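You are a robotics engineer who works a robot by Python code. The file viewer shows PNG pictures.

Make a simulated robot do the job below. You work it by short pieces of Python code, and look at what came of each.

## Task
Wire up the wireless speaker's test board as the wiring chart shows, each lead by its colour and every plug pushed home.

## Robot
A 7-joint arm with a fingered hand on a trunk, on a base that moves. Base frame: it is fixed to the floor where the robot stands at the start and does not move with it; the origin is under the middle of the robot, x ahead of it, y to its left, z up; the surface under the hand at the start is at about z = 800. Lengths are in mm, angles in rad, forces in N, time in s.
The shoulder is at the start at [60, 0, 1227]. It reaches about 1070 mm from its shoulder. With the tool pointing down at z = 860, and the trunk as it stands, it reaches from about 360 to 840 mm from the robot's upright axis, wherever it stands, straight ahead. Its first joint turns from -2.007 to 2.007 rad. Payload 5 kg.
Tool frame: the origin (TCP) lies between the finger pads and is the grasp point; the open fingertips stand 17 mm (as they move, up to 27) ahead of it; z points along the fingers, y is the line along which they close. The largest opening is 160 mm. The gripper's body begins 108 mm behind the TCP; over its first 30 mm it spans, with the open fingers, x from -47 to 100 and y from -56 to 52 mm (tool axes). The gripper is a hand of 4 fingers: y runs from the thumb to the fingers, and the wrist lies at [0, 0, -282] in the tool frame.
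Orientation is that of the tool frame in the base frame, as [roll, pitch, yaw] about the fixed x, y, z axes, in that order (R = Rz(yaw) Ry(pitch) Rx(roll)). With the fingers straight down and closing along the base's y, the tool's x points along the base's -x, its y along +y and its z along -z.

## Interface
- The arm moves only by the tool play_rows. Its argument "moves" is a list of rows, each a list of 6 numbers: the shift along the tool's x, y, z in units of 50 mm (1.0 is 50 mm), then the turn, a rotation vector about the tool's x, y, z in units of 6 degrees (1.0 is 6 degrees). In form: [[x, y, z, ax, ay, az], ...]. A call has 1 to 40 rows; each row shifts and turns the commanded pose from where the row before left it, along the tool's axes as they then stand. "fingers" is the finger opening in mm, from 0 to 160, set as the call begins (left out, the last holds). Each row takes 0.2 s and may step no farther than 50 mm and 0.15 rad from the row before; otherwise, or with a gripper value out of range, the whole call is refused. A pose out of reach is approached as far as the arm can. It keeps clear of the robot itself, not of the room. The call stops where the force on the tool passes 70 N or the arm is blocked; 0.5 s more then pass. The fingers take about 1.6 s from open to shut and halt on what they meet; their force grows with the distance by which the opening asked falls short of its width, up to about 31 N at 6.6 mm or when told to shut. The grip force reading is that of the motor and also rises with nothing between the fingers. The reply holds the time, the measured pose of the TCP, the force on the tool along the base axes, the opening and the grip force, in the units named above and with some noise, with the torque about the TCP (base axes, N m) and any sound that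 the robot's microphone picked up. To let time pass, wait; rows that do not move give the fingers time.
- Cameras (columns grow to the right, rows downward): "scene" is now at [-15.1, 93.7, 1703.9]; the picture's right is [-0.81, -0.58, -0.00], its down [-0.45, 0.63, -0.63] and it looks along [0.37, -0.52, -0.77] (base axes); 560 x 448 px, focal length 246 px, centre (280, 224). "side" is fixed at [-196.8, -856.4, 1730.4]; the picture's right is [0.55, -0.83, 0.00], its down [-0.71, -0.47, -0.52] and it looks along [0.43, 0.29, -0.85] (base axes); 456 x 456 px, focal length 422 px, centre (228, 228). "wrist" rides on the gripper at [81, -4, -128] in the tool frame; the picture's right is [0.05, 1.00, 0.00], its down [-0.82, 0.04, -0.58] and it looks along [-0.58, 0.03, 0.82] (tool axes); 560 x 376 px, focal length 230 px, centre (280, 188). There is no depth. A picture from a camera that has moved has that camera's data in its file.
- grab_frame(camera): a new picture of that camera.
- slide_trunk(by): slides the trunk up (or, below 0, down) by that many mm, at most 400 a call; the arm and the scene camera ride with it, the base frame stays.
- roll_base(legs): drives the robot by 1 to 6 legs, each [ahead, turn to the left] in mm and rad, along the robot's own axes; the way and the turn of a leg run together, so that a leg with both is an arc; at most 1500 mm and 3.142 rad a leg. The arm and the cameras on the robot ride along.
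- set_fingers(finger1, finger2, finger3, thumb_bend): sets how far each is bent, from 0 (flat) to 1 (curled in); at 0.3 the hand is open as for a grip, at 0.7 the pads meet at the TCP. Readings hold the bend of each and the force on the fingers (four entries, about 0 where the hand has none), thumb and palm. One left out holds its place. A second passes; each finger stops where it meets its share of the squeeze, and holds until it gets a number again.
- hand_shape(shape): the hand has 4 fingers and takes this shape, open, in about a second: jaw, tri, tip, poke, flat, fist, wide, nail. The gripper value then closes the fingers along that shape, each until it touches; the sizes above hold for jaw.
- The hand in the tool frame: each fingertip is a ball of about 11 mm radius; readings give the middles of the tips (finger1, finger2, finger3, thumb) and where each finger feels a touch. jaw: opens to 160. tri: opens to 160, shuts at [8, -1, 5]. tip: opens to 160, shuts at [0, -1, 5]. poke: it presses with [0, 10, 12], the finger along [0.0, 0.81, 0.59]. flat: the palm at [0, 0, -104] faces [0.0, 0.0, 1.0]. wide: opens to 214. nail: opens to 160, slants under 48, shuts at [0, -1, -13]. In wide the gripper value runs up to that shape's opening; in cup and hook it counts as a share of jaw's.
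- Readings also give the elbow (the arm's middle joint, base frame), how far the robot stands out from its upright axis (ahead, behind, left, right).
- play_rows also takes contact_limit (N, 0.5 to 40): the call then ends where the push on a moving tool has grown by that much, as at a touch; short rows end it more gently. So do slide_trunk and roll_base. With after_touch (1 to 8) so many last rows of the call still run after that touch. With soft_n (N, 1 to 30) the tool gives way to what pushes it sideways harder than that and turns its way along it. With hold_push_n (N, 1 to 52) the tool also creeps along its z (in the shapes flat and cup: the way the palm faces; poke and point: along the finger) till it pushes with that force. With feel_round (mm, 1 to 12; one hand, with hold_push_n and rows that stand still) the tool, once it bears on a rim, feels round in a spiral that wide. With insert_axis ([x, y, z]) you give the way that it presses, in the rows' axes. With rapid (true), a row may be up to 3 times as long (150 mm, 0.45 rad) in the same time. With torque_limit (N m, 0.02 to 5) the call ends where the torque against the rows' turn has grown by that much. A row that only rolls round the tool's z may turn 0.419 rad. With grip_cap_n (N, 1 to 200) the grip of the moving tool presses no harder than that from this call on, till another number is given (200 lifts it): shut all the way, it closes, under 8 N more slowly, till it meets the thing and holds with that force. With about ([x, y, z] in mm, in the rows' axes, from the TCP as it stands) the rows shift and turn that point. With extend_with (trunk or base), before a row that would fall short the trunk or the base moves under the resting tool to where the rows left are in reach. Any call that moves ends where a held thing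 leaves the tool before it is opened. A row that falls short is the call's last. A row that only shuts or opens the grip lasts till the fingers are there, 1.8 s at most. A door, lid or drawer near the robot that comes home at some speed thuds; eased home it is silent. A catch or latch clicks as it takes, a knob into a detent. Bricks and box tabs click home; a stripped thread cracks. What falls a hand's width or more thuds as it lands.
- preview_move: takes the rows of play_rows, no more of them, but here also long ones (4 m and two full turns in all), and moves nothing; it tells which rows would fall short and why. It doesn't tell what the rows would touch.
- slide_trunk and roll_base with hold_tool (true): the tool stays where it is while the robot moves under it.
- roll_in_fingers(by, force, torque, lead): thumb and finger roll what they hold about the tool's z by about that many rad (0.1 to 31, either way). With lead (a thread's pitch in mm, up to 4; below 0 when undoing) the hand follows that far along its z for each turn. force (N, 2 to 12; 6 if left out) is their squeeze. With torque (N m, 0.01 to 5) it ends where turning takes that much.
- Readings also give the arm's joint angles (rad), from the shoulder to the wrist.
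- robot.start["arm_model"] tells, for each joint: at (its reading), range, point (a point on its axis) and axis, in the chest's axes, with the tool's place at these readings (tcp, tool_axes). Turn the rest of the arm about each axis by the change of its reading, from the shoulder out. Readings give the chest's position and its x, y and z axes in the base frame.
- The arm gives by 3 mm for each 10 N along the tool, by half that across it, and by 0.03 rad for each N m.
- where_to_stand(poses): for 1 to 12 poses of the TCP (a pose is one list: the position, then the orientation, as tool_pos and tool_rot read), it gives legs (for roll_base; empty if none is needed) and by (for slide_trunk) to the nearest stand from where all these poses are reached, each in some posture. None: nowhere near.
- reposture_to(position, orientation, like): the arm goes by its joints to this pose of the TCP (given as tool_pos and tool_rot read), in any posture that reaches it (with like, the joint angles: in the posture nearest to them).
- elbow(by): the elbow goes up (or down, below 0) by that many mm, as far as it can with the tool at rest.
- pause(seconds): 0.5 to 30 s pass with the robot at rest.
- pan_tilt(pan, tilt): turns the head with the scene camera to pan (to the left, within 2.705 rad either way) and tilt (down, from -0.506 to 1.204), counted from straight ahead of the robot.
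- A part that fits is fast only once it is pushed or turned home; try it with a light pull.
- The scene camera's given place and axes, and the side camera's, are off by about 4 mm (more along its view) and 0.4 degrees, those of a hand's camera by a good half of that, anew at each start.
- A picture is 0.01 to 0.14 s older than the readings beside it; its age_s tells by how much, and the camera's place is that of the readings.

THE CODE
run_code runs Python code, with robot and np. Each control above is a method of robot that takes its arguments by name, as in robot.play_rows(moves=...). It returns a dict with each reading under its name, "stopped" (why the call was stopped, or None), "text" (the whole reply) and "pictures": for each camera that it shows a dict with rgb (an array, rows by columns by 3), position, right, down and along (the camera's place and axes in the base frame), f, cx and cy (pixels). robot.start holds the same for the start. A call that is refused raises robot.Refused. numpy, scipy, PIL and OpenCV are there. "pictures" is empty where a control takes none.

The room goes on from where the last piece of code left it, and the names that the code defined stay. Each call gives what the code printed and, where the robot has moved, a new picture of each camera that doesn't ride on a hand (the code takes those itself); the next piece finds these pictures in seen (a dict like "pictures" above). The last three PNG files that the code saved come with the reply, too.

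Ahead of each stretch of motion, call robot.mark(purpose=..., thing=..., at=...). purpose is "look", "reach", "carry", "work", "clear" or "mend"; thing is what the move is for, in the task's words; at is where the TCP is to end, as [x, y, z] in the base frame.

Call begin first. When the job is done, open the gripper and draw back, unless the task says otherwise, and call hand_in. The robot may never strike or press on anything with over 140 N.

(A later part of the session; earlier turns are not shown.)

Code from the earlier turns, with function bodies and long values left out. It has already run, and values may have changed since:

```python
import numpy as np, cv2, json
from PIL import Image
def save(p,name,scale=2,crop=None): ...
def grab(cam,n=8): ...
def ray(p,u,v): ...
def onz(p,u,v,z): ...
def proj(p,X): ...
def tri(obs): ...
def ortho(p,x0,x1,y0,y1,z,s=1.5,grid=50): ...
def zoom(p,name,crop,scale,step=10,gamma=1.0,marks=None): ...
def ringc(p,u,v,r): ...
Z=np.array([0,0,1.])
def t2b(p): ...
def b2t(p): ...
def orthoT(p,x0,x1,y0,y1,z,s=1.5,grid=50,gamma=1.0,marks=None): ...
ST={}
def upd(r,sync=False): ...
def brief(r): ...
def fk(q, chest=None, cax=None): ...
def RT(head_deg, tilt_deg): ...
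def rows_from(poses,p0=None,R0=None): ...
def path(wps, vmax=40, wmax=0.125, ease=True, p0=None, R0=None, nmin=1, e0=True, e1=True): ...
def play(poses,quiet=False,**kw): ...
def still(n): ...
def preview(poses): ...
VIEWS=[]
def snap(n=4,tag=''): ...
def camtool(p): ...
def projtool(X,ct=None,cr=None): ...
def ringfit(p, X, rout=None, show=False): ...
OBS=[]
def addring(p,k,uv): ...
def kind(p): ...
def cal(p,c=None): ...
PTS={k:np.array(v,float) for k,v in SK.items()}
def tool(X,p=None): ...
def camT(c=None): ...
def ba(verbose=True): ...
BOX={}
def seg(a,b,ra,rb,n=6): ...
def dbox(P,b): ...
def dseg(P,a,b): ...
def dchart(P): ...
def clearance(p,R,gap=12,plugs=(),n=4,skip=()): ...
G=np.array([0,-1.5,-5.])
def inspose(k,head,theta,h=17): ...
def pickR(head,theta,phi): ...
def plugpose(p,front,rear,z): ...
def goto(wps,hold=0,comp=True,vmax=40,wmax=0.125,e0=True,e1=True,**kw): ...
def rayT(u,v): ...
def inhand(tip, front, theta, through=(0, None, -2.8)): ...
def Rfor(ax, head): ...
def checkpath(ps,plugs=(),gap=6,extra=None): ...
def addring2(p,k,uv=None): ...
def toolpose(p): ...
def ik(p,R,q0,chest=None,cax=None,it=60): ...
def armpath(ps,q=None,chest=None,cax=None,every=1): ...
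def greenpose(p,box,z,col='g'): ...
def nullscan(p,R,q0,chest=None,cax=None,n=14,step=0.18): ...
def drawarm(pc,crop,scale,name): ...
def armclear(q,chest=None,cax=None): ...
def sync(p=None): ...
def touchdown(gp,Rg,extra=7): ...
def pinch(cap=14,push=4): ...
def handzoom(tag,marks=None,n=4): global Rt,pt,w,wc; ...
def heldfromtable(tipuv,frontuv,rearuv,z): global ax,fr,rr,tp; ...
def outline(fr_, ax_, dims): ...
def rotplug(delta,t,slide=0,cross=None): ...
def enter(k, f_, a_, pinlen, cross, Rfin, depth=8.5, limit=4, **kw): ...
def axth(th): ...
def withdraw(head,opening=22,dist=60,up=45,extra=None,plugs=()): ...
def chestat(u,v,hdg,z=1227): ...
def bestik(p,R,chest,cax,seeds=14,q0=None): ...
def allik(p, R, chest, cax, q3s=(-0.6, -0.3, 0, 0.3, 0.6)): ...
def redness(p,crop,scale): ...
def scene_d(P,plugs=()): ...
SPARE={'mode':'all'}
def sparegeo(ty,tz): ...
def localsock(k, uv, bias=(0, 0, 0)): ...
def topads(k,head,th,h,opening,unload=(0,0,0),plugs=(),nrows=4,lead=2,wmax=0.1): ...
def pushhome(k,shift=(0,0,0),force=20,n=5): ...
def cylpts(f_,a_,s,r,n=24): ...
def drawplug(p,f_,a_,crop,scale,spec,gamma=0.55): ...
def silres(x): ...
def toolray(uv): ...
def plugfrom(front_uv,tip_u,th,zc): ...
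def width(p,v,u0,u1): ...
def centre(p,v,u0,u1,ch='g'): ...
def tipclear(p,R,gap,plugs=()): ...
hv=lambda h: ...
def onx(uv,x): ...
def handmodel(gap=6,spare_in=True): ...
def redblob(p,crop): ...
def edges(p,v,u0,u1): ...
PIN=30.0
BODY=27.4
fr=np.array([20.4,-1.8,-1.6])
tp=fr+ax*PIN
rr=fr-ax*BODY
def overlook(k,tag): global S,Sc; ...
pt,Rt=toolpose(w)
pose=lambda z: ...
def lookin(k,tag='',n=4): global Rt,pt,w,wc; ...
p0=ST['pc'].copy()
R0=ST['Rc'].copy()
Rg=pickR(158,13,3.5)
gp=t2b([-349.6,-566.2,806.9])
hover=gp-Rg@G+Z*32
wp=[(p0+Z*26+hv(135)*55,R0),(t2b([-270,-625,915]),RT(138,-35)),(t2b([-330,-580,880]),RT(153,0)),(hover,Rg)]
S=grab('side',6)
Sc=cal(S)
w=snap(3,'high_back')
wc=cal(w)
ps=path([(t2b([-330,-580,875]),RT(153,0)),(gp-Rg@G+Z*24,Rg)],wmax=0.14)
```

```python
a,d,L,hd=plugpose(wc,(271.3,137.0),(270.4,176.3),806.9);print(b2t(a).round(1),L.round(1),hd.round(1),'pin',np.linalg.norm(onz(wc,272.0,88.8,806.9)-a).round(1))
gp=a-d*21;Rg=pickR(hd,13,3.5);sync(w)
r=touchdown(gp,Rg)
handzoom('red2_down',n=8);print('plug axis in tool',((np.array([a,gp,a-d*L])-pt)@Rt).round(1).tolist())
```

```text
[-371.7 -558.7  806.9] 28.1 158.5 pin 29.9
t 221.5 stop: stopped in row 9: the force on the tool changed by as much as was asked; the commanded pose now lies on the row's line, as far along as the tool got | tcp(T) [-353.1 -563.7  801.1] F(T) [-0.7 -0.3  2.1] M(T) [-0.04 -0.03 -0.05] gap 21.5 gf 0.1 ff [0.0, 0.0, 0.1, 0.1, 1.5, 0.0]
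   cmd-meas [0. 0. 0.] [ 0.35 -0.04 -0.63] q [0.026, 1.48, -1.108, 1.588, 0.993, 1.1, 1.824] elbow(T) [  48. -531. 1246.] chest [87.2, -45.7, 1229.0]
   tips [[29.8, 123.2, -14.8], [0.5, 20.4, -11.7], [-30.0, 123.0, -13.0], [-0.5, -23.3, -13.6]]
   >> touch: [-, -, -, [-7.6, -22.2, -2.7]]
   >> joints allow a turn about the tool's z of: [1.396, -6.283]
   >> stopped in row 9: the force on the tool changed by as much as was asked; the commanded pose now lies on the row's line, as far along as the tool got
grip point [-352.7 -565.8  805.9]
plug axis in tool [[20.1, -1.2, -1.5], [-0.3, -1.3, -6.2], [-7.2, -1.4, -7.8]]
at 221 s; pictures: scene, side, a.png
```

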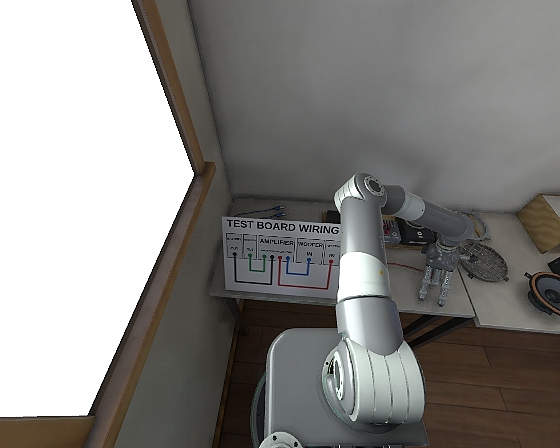

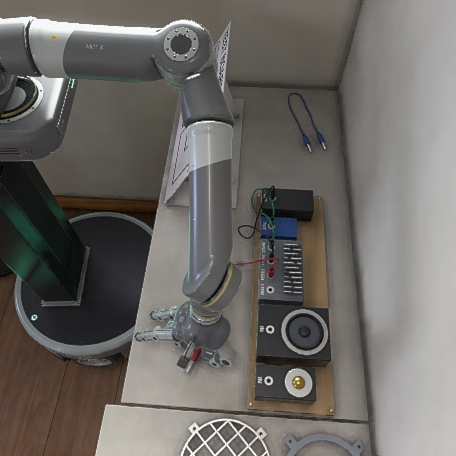

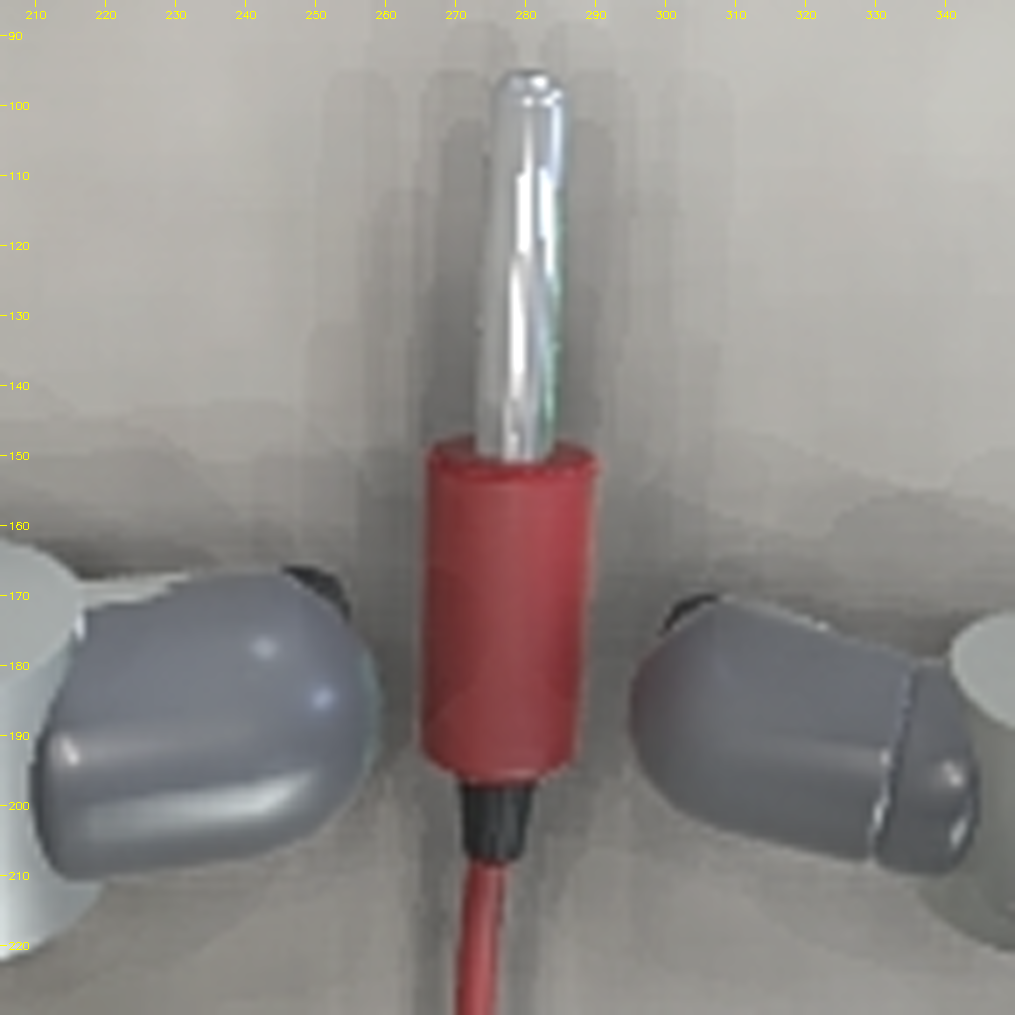

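```python
r=pinch(11,5)
p0=ST['pc'].copy();R0=ST['Rc'].copy()
ps=[(p0+Z*4,R0),(p0+Z*11,R0),(p0+Z*22,R0)]
ps+=path([(t2b([-345,-585,900]),RT(155,0))],p0=ps[-1][0],R0=R0,e0=False,e1=False,vmax=28)
robot.mark(purpose='carry',thing='second red plug to TWEETER IN',at=[float(v) for v in t2b(PTS['twe']+[0,0,60])])
r=play(ps,grip_cap_n=15)
handzoom('red2_lift',n=6,marks=projtool(np.array([tp,fr,rr]),*camT()));save(w,'w.png',2)
```

```text
t 223.8 stop: None | tcp(T) [-351.4 -561.1  800.4] F(T) [1.9 0.5 7. ] M(T) [ 0.45 -0.31 -0.02] gap 7.6 gf 11.4 ff [0.6, 8.1, 4.2, 0.0, 9.7, 0.0]
   cmd-meas [0. 0. 0.] [-0.55  0.6  -0.5 ] q [0.031, 1.484, -1.108, 1.578, 0.972, 1.115, 1.827] elbow(T) [  45. -527. 1247.] chest [85.4, -44.1, 1229.2]
   tips [[30.0, 95.8, 3.4], [0.2, 12.7, -11.8], [-30.2, 115.2, -6.7], [-0.1, -17.0, -13.4]]
   >> mean force: [0.46, 1.17, 6.35]
   >> touch: [[27.6, 94.4, 14.6], [-0.6, 5.8, -11.3], [-31.8, 115.1, 2.8], [-1.3, -8.8, -8.5]]
   >> joints allow a turn about the tool's z of: [1.396, -6.283]
t 225.5 stop: None | tcp(T) [-345.2 -585.9  899.9] F(T) [ 0.1 -0.6 -0.2] M(T) [ 0.05  0.04 -0.03] gap 6.0 gf 15.3 ff [0.0, 12.3, 0.0, 0.1, 12.1, 0.0]
   cmd-meas [0.2 0.9 0.1] [ 0.01 -0.19 -0.29] q [0.126, 1.244, -1.112, 1.592, 0.846, 1.332, 1.73] elbow(T) [   8. -509. 1338.] chest [84.5, -44.5, 1228.7]
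   tips [[29.3, 95.1, 4.3], [0.2, 12.7, -11.8], [-29.6, 107.6, -1.7], [-0.1, -17.0, -13.4]]
   >> touch: [-, [-0.1, 5.3, -10.5], -, [0.3, -7.4, -9.1]]
   >> joints allow a turn about the tool's z of: [1.571, -6.109]
at 225 s; pictures: scene, side, a.png, w.png
```

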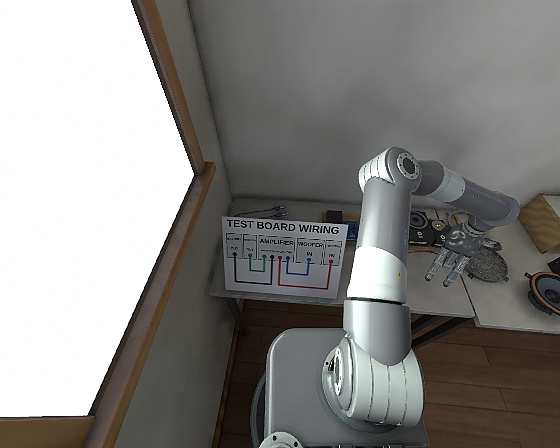

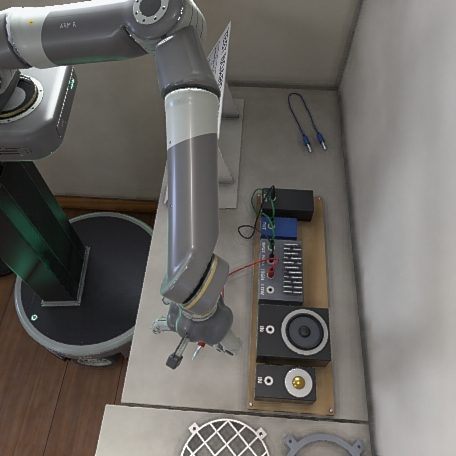

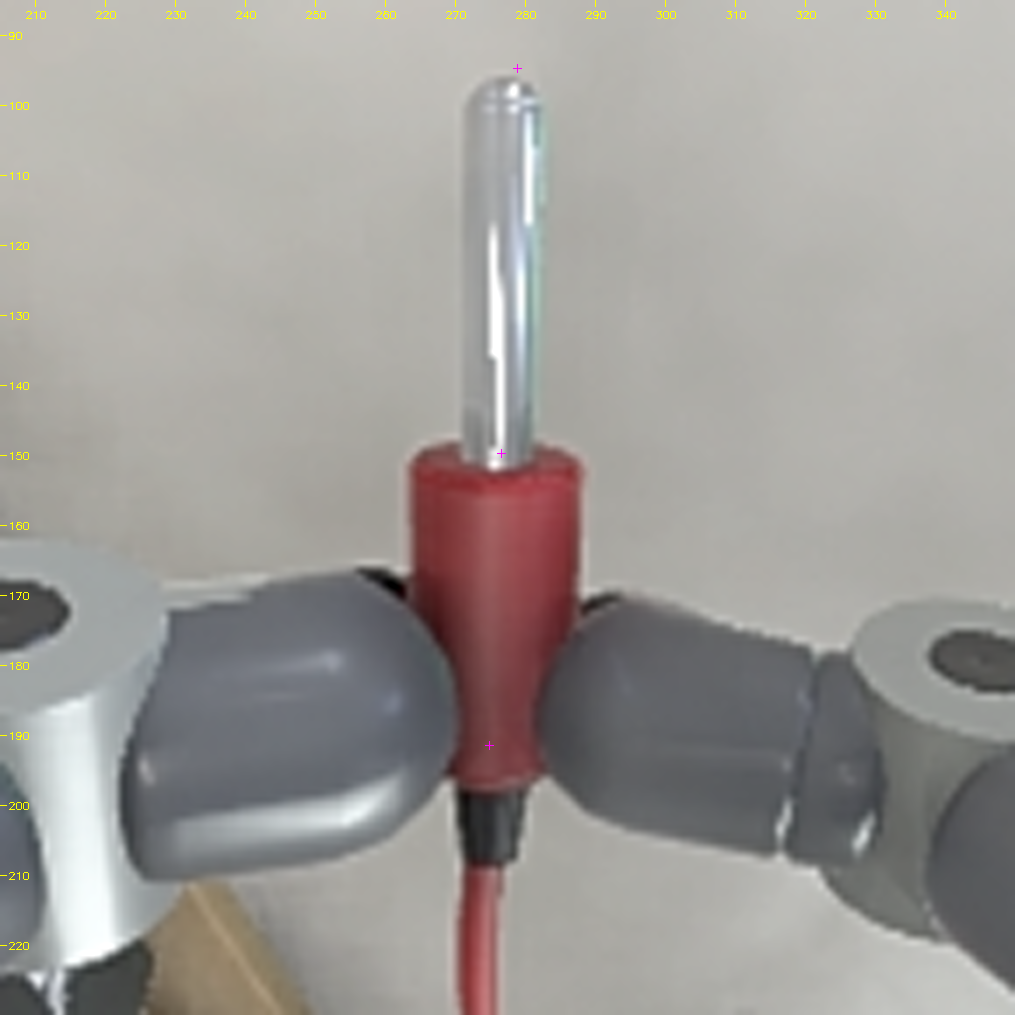

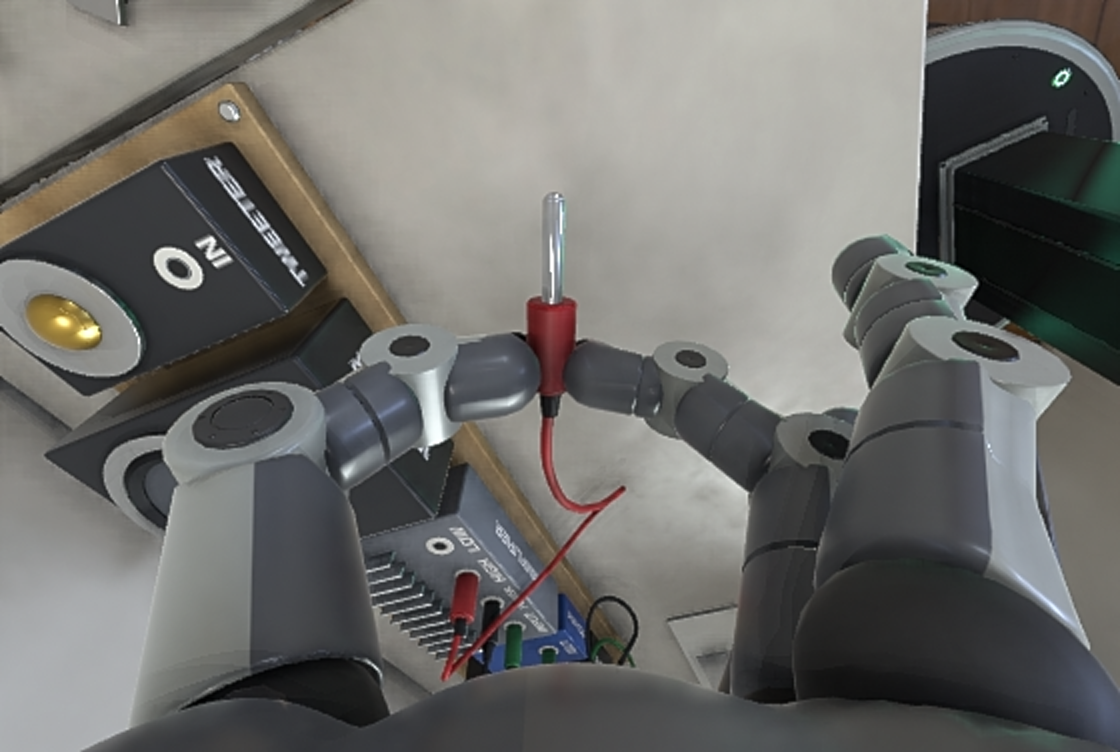

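```python
for k in ('twe','low'):
    u_=ringfit(wc,t2b(PTS[k]));print(k,u_.round(2),(b2t(onz(wc,*u_,PTS[k][2]))-PTS[k]).round(1))
fr=np.array([19.8,-2.2,-1.8]);ax=axth(12.3);ax[1]=-0.005;tp=fr+ax*PIN;rr=fr-ax*BODY;print(projtool(np.array([tp,fr,rr]),*camT()).round(1))
sync(w)
wp=[(t2b([-335,-650,1020]),RT(150,-20)),(t2b([-340,-760,1080]),RT(142,-42)),(t2b([-390,-785,1030]),RT(133,-60))]
ps=path(wp,wmax=0.12,vmax=36);SPARE['mode']='full';checkpath(ps,['bat','rec','inp','pow','high'],6,extra=np.array([tp,fr,rr]));armpath(ps,every=3);preview(ps)
print([round(float(np.linalg.norm(b2t(p+R@rr)-[-177,-718,890]))) for p,R in ps])
```

```text
twe [ 89.33 134.39] [-1.2  1.8  0. ]
low [220.13 273.06] [-1.9  1.9  0. ]
[[278.   95.9]
 [275.9 150.8]
 [274.3 193.3]]
clear: [(80.0, 'hubs', 'm_woo'), (94.0, 'hubs', 'm_woo'), (116.0, 'hubs', 'm_woo'), (134, 'held', 'm_woo'), (141, 'held', 'm_woo'), (148, 'held', 'm_woo'), (157, 'held', 'm_woo'), (132.0, 'thumb', 'wallB'), (117.0, 'thumb', 'wallB'), (111.0, 'thumb', 'wallB'), (109.0, 'thumb', 'wallB'), (110.0, 'hubs', 'wallB'), (111.0, 'hubs', 'wallB')]
arm: [(216, 'chart', np.float64(0.0)), (267, 'wallB', np.float64(0.0)), (231, 'wallB', np.float64(0.0)), (213, 'wallB', np.float64(0.0)), (232, 'wallB', np.float64(0.0))] 
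 q end [ 0.83  1.45 -0.74  0.53  1.06  2.06  2.07] elbow [-224. -408. 1248.] wrist [-556. -607. 1171.]
every row is in reach
fingertips at the last pose, as now bent (base frame): [[60.0, -782.0, 1000.0], [37.0, -860.0, 1033.0], [88.0, -777.0, 1055.0], [26.0, -889.0, 1034.0]]
[206, 204, 206, 211, 219, 228, 240, 253, 263, 267, 270, 271, 272]
at 225 s; pictures: scene, side
```

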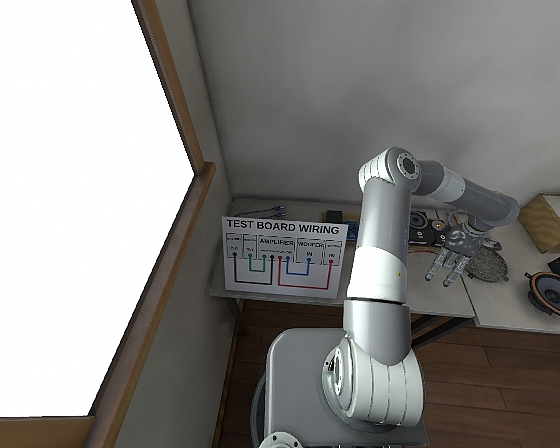

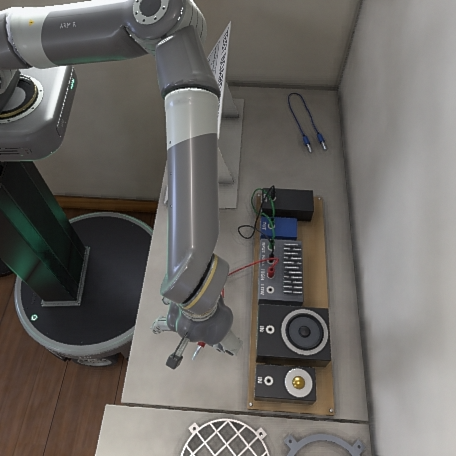

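```python
Ri=Rfor(ax,126);pi_=t2b(PTS['twe'])-Ri@tp+Z*20
wp=[(t2b([-335,-650,1020]),RT(150,-20)),(t2b([-340,-755,1075]),RT(142,-42)),(t2b([-385,-775,1020]),RT(133,-62)),(pi_+t2b([2,-14,28]),RT(127,-75)),(pi_,Ri)]
ps=path(wp,wmax=0.12,vmax=36);checkpath(ps,['bat','rec','inp','pow','high'],6,extra=np.array([tp,fr,rr]));armpath(ps,every=3);PS=ps
r=play(ps[:12])
handzoom('red2_mid',n=4,marks=projtool(np.array([tp,fr,rr]),*camT()));save(w,'w.png',2)
S=grab('side',4);Sc=cal(S);zoom(S,'s.png',(200,220,360,420),5,gamma=0.65)
```

```text
clear: [(80.0, 'hubs', 'm_woo'), (94.0, 'hubs', 'm_woo'), (118.0, 'hubs', 'm_woo'), (135, 'held', 'm_woo'), (141, 'held', 'm_woo'), (148, 'held', 'm_woo'), (152.0, 'thumb', 'wallB'), (128.0, 'thumb', 'wallB'), (120.0, 'thumb', 'wallB'), (118.0, 'thumb', 'wallB'), (119.0, 'thumb', 'wallB'), (99, 'held', 'woocone'), (76, 'held', 'woocone'), (49.0, 'spare', 'm_woo'), (28, 'held', 'm_twe'), (17, 'held', 'm_twe')]
arm: [(216, 'chart', np.float64(0.0)), (266, 'wallB', np.float64(0.0)), (228, 'wallB', np.float64(0.0)), (224, 'wallB', np.float64(0.0)), (200, 'm_twe', np.float64(0.0)), (125, 'table', np.float64(0.0))] 
 q end [ 0.94  1.6  -0.56  0.7   1.17  2.13  1.74] elbow [-246. -378. 1184.] wrist [-565. -500.  985.]
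t 228.4 stop: None | tcp(T) [-389.9 -773.4 1013.7] F(T) [ 0.1 -0.  -0.5] M(T) [-0.03 -0.01  0.02] gap 6.0 gf 14.6 ff [0.0, 12.0, 0.0, 0.0, 11.9, 0.1]
   cmd-meas [ 2.8 -0.8  0.9] [-0.38  0.31  0.  ] q [0.845, 1.445, -0.667, 0.613, 1.044, 2.063, 1.998] elbow(T) [-223. -407. 1246.] chest [84.4, -44.4, 1228.8]
   tips [[29.3, 95.1, 4.3], [0.2, 12.7, -11.8], [-29.6, 107.6, -1.7], [-0.7, -15.5, -13.9]]
   >> touch: [-, [0.4, 5.2, -8.1], -, [0.7, -6.7, -8.7]]
   >> joints allow a turn about the tool's z of: [1.047, -5.236]
at 229 s; pictures: scene, side, a.png, w.png, s.png
```

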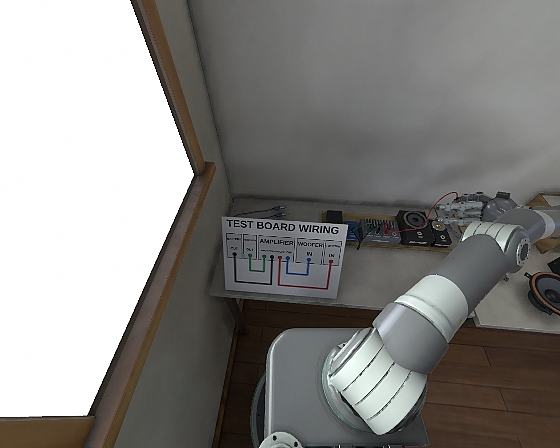

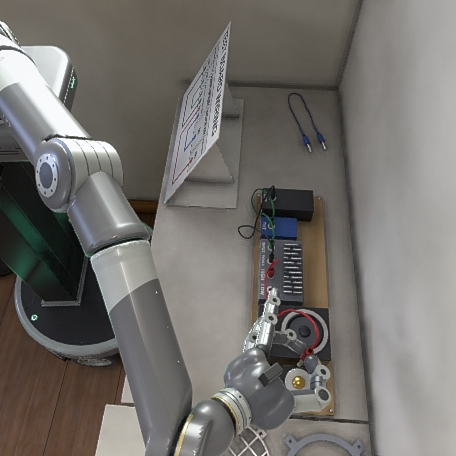

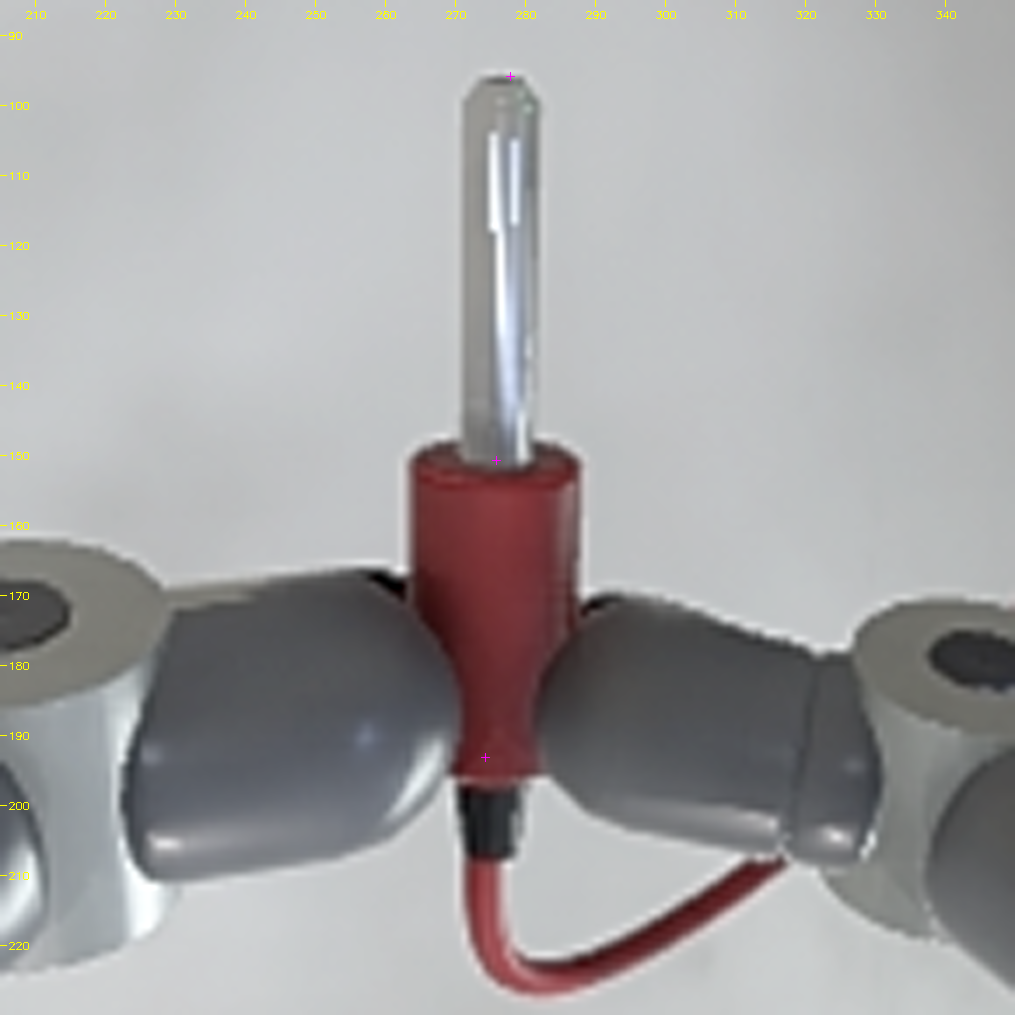

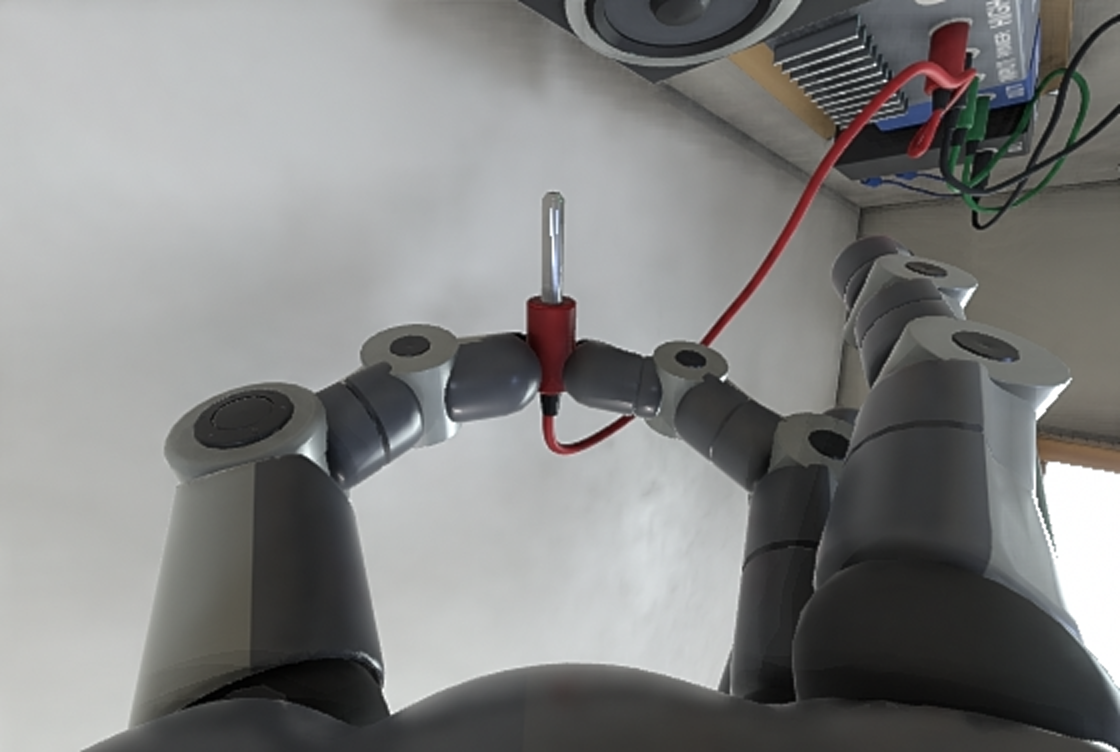

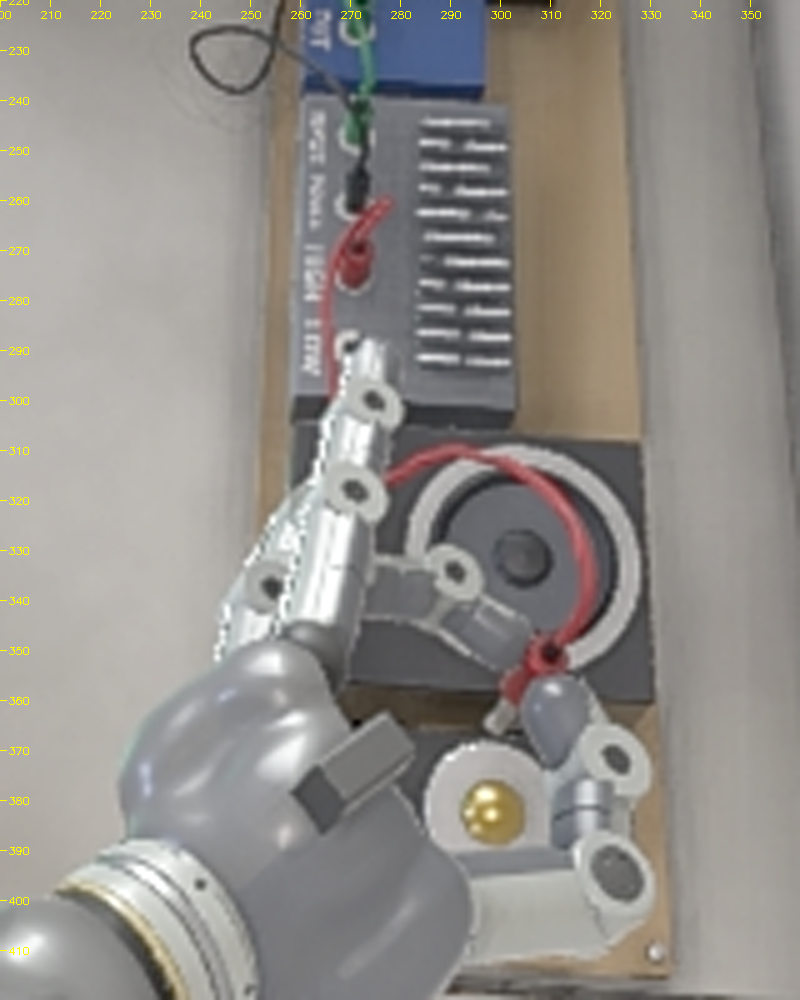

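```python
sync(w)
wp=[(t2b([-305,-715,1130]),RT(134,-60)),(t2b([-205,-690,1212]),RT(135,-58))]
ps=path(wp,wmax=0.12,vmax=34);checkpath(ps,[],6);armpath(ps,every=3)
robot.mark(purpose='mend',thing='red cord coiled over the free sockets',at=[float(v) for v in ps[-1][0]])
r=play(ps)
w=snap(3,'red2_top');wc=cal(w);save(w,'w.png',2)
S=grab('side',4);Sc=cal(S);zoom(S,'s.png',(200,140,360,340),5,gamma=0.65)
C=grab('scene',4);Cc=cal(C);zoom(C,'c.png',(330,110,460,260),7,gamma=0.65)
```

```text
clear: [(112.0, 'spare', 'm_woo'), (130.0, 'spare', 'm_woo'), (150.0, 'hubs', 'wallB'), (162.0, 'hubs', 'wallB'), (172.0, 'hubs', 'wallB'), (181.0, 'hubs', 'wallB'), (188.0, 'hubs', 'wallB'), (195.0, 'hubs', 'wallB'), (200.0, 'hubs', 'wallB'), (203.0, 'hubs', 'wallB'), (204.0, 'hubs', 'wallB')]
arm: [(240, 'm_twe', np.float64(0.0)), (284, 'wallB', np.float64(0.0)), (307, 'wallB', np.float64(0.0)), (319, 'wallB', np.float64(0.0))] 
 q end [ 0.35  0.67 -0.83  1.64  0.74  2.03  1.81] elbow [ -37. -385. 1516.] wrist [-374. -521. 1361.]
t 231.2 stop: None | tcp(T) [-202.9 -687.5 1212. ] F(T) [-0.7 -0.6 -0.8] M(T) [-0.01  0.02 -0.01] gap 5.9 gf 15.1 ff [0.0, 11.7, 0.0, 0.0, 11.6, 0.0]
   cmd-meas [-2.1 -2.5 -0. ] [ 0.4  -0.1   0.05] q [0.33, 0.674, -0.86, 1.653, 0.738, 2.049, 1.784] elbow(T) [ -32. -389. 1515.] chest [86.4, -44.7, 1228.0]
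   tips [[29.3, 95.1, 4.3], [0.2, 12.7, -11.8], [-29.6, 107.6, -1.7], [-0.7, -15.5, -13.9]]
   >> touch: [-, [0.0, 5.6, -8.9], -, [1.1, -7.0, -9.6]]
   >> joints allow a turn about the tool's z of: [1.745, -5.236]
at 231 s; pictures: scene, side, w.png, s.png, c.png
```

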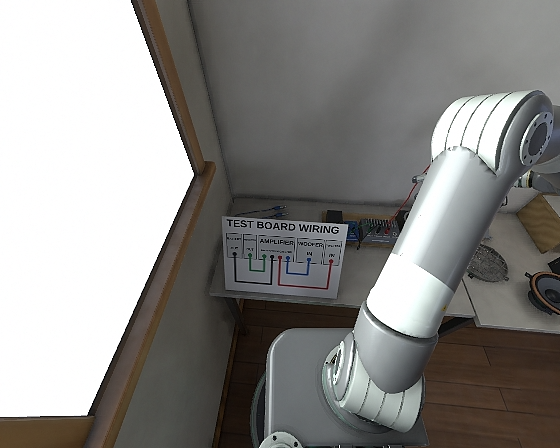

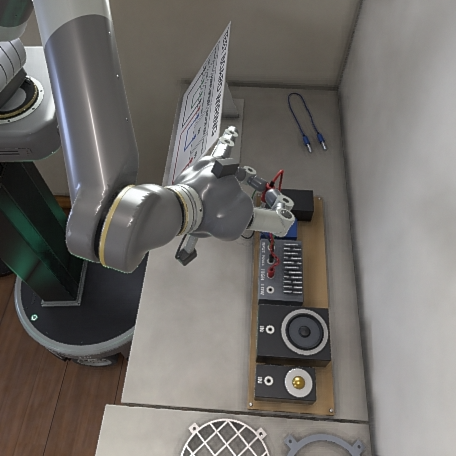

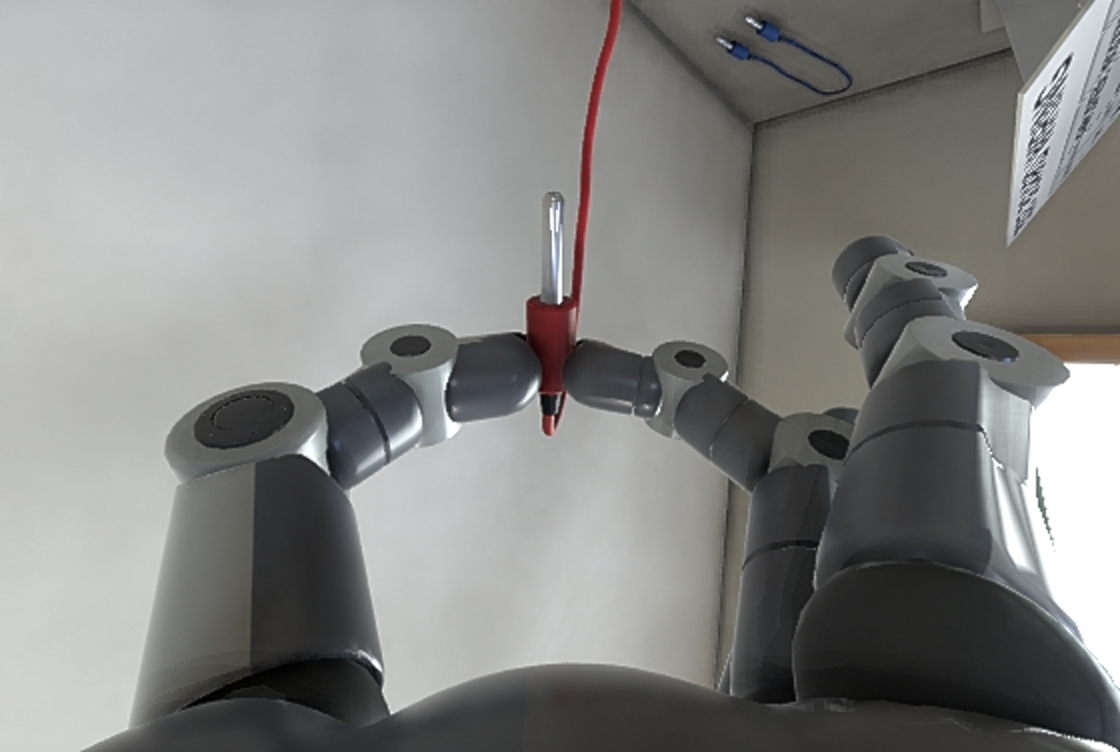

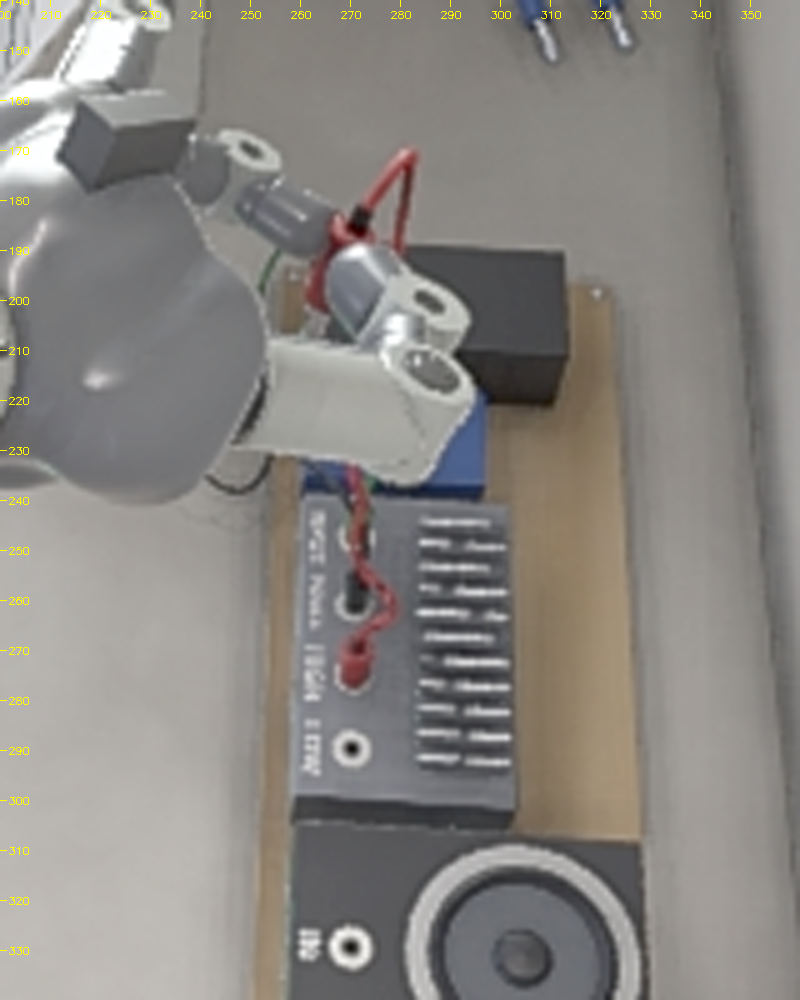

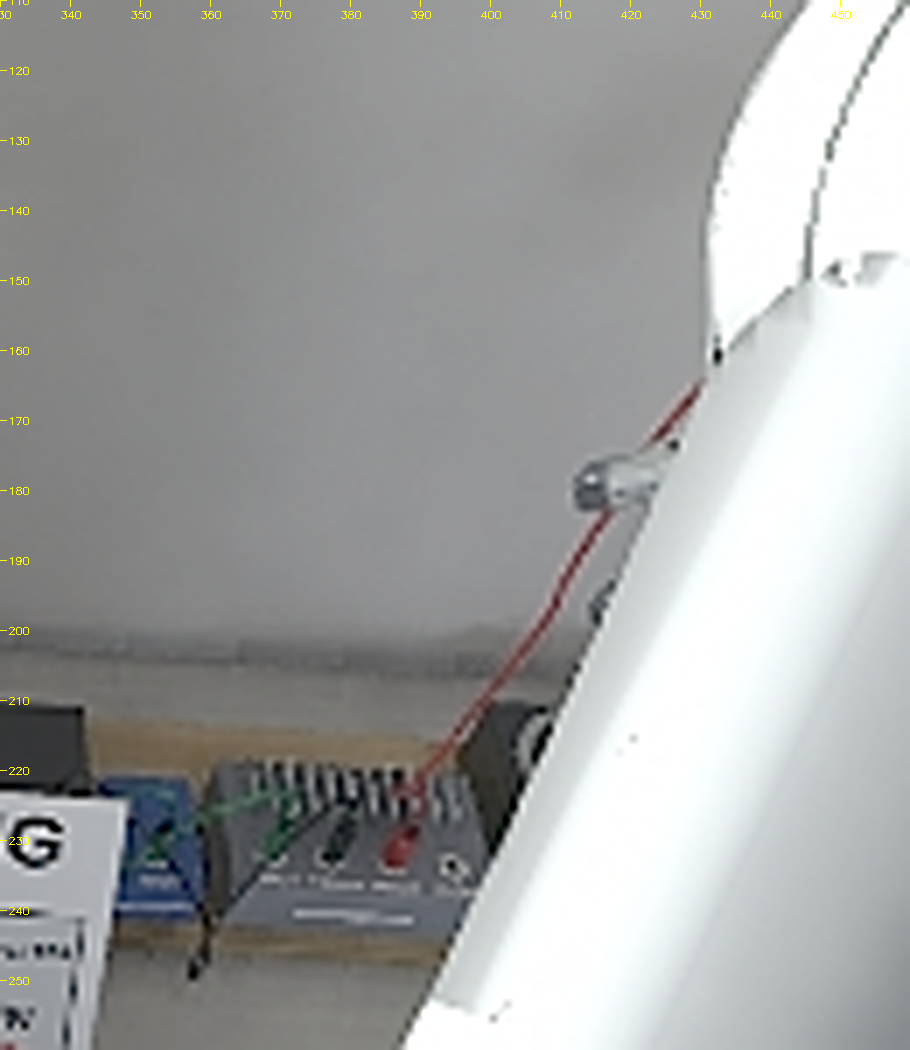

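```python
fr=np.array([19.9,-2.35,-1.6]);ax=axth(10.5);ax[1]=-0.014;tp=fr+ax*PIN;rr=fr-ax*BODY;print(projtool(np.array([tp,fr,rr]),*camT()).round(1))
Ri=Rfor(ax,126);pi_=t2b(PTS['twe'])-Ri@tp+Z*20
wp=[(t2b([-235,-785,1175]),RT(132,-62)),(t2b([-335,-820,1075]),RT(128,-68)),(t2b([-398,-780,990]),RT(127,-75)),(pi_+t2b([0,-10,22]),Ri),(pi_,Ri)]
ps=path(wp,wmax=0.12,vmax=36);checkpath(ps,['bat','rec','inp','pow','high'],6,extra=np.array([tp,fr,rr]));armpath(ps,every=3);preview(ps)
print([round(float(np.linalg.norm(b2t(p+R@rr)-[-177,-718,890]))) for p,R in ps])
```

```text
[[277.2  95.7]
 [275.6 150.5]
 [274.5 192.4]]
clear: [(192.0, 'hubs', 'wallB'), (169.0, 'hubs', 'wallB'), (138.0, 'hubs', 'wallB'), (113.0, 'hubs', 'wallB'), (99.0, 'hubs', 'wallB'), (90.0, 'hubs', 'wallB'), (84.0, 'hubs', 'wallB'), (81.0, 'hubs', 'wallB'), (85.0, 'hubs', 'wallB'), (96.0, 'hubs', 'wallB'), (88, 'held', 'woocone'), (67.0, 'spare', 'm_woo'), (48.0, 'spare', 'm_woo'), (28, 'held', 'm_twe'), (17, 'held', 'm_twe')]
arm: [(309, 'wallB', np.float64(0.0)), (238, 'wallB', np.float64(0.0)), (219, 'wallB', np.float64(0.0)), (214, 'm_twe', np.float64(0.0)), (150, 'table', np.float64(0.0))] 
 q end [ 0.94  1.64 -0.63  0.66  1.23  2.19  1.74] elbow [-244. -378. 1170.] wrist [-567. -498.  977.]
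every row is in reach
fingertips at the last pose, as now bent (base frame): [[40.0, -740.0, 895.0], [-4.0, -810.0, 927.0], [49.0, -730.0, 955.0], [-18.0, -836.0, 927.0]]
[331, 326, 318, 308, 296, 286, 279, 273, 268, 265, 261, 252, 244, 238, 236]
at 231 s; pictures: scene, side
```

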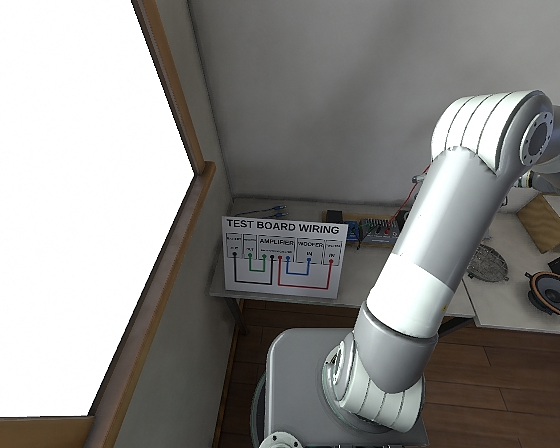

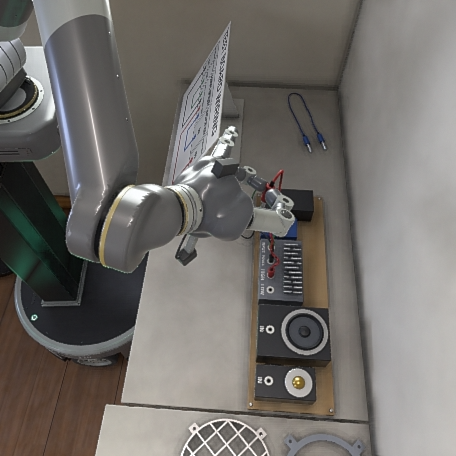

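```python
S=grab('side',10);Sc=cal(S)
zoom(S,'s.png',(90,380,380,456),5,gamma=0.8)
C0=robot.start['pictures']['scene'];C0c=cal(C0);save(C0,'c.png',2)
Cs=[o[0] for o in OBS if kind(o[0])=='scene'];print(len(Cs))
wl2=[v for v in VIEWS if v.get('tag')=='red2_lift'][-1];wl2c=cal(wl2);zoom(wl2,'a.png',(0,0,200,110),6,gamma=0.8)
```

```text
4
at 231 s; pictures: s.png, c.png, a.png
```

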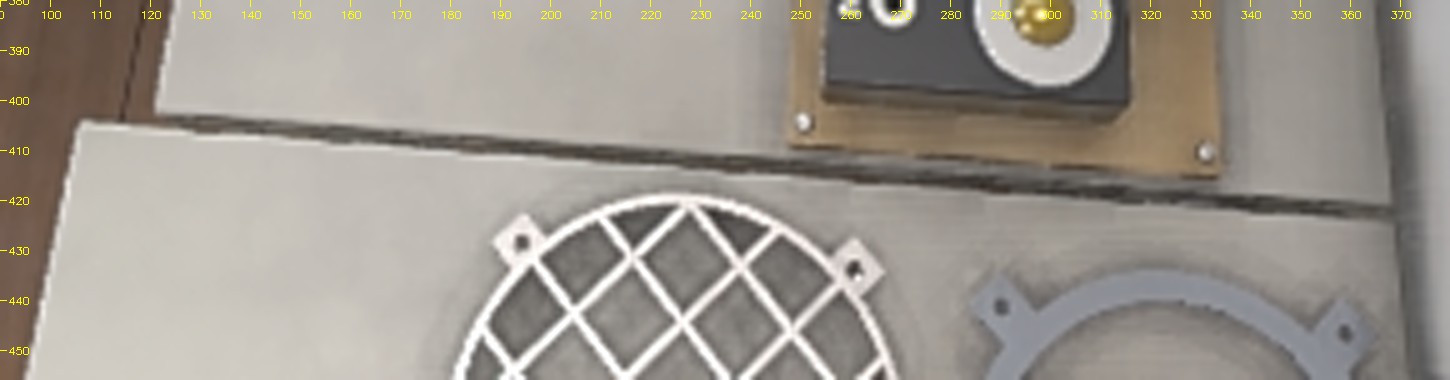

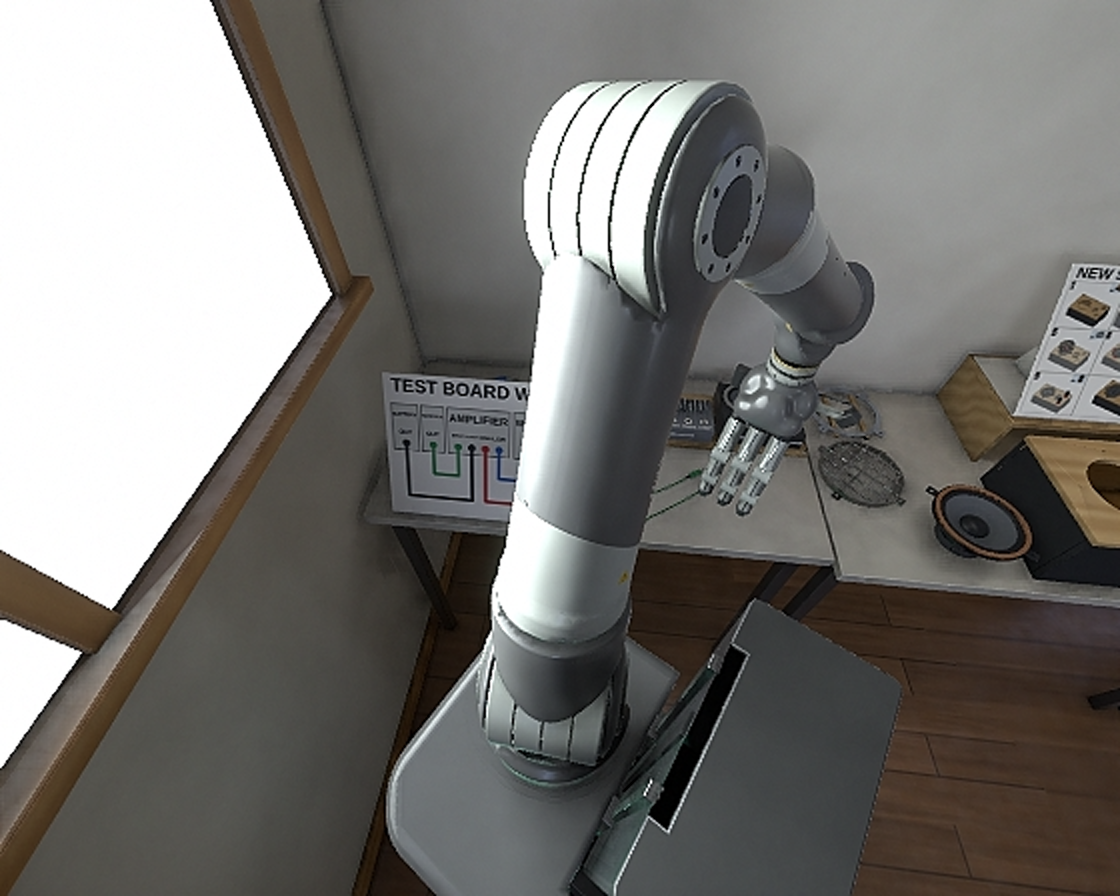

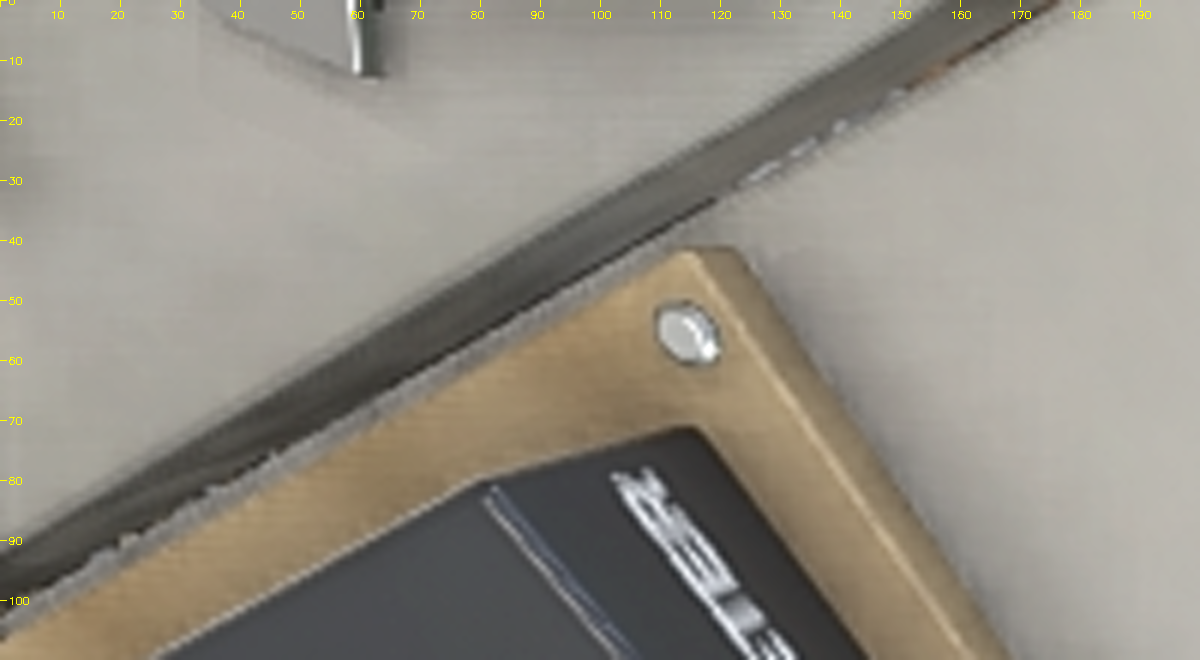

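```python
for sp in ((262,428),(267,434.3),(255.5,432)):
    X,e=tri([(Sc,*sp),(wl2c,59.5,12.3)]);print(sp,b2t(X).round(1),e)
print('grille edge',b2t(onz(Sc,227,418.7,803)).round(0),b2t(onz(Sc,195,422.5,803)).round(0),'table corner',[ (b2t(tri([(Sc,105.7,404.3),(C0c,418.5,290)])[0]).round(0))])
BOX['grille']=[-690,-485,-725,-530,800,812]
Ri=Rfor(ax,122);pi_=t2b(PTS['twe'])-Ri@tp+Z*20
wp=[(t2b([-235,-785,1175]),RT(132,-62)),(t2b([-335,-820,1075]),RT(128,-68)),(t2b([-398,-780,990]),RT(125,-75)),(pi_+t2b([0,-10,22]),Ri),(pi_,Ri)]
ps=path(wp,wmax=0.12,vmax=36)
robot.mark(purpose='carry',thing='second red plug to TWEETER IN',at=[float(v) for v in pi_])
r=play(ps+[ps[-1]]);overlook('twe','red2_over')
zoom(S,'s.png',(210,230,350,430),5,gamma=0.65,marks=proj(Sc,np.array([tp,fr,rr])@Rt.T+pt))
```

```text
(262, 428) [-489.7 -711.4  799.7] [array([-0.21,  0.3 ]), array([0.21, 1.09])]
(267, 434.3) [-497.1 -724.1  779.9] [array([ 0.25, -0.37]), array([-0.24, -1.24])]
(255.5, 432) [-492.8 -702.1  807.2] [array([ 1.79, -2.75]), array([ -2.19, -10.22])]
grille edge [-477. -641.  803.] [-489. -577.  803.] table corner [array([-466., -385.,  784.])]
t 234.8 stop: None | tcp(T) [-404.4 -721.1  924.5] F(T) [-0.1  0.  -0.4] M(T) [-0.03  0.01  0.  ] gap 5.6 gf 15.2 ff [0.0, 13.6, 0.0, 0.1, 13.2, 0.1]
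   cmd-meas [ 0.  -1.1  0.9] [ 0.49  0.06 -0.17] q [0.899, 1.604, -0.62, 0.806, 1.283, 2.155, 1.684] elbow(T) [-237. -389. 1193.] chest [84.8, -44.4, 1235.6]
   tips [[29.3, 95.1, 4.3], [0.2, 12.7, -11.8], [-29.6, 107.6, -1.7], [-0.7, -15.5, -13.9]]
   >> touch: [-, [1.8, 5.0, -8.9], -, [1.2, -6.8, -9.0]]
   >> joints allow a turn about the tool's z of: [1.222, -4.887]
tip [-408.7 -718.5  875.1] socket [-408.9 -718.8  856. ] axis [ 0.001 -0.007 -1.   ] px [[277.2, 95.7], [275.6, 150.5], [274.5, 192.4]]
at 235 s; pictures: scene, side, a.png, w.png, s.png
```

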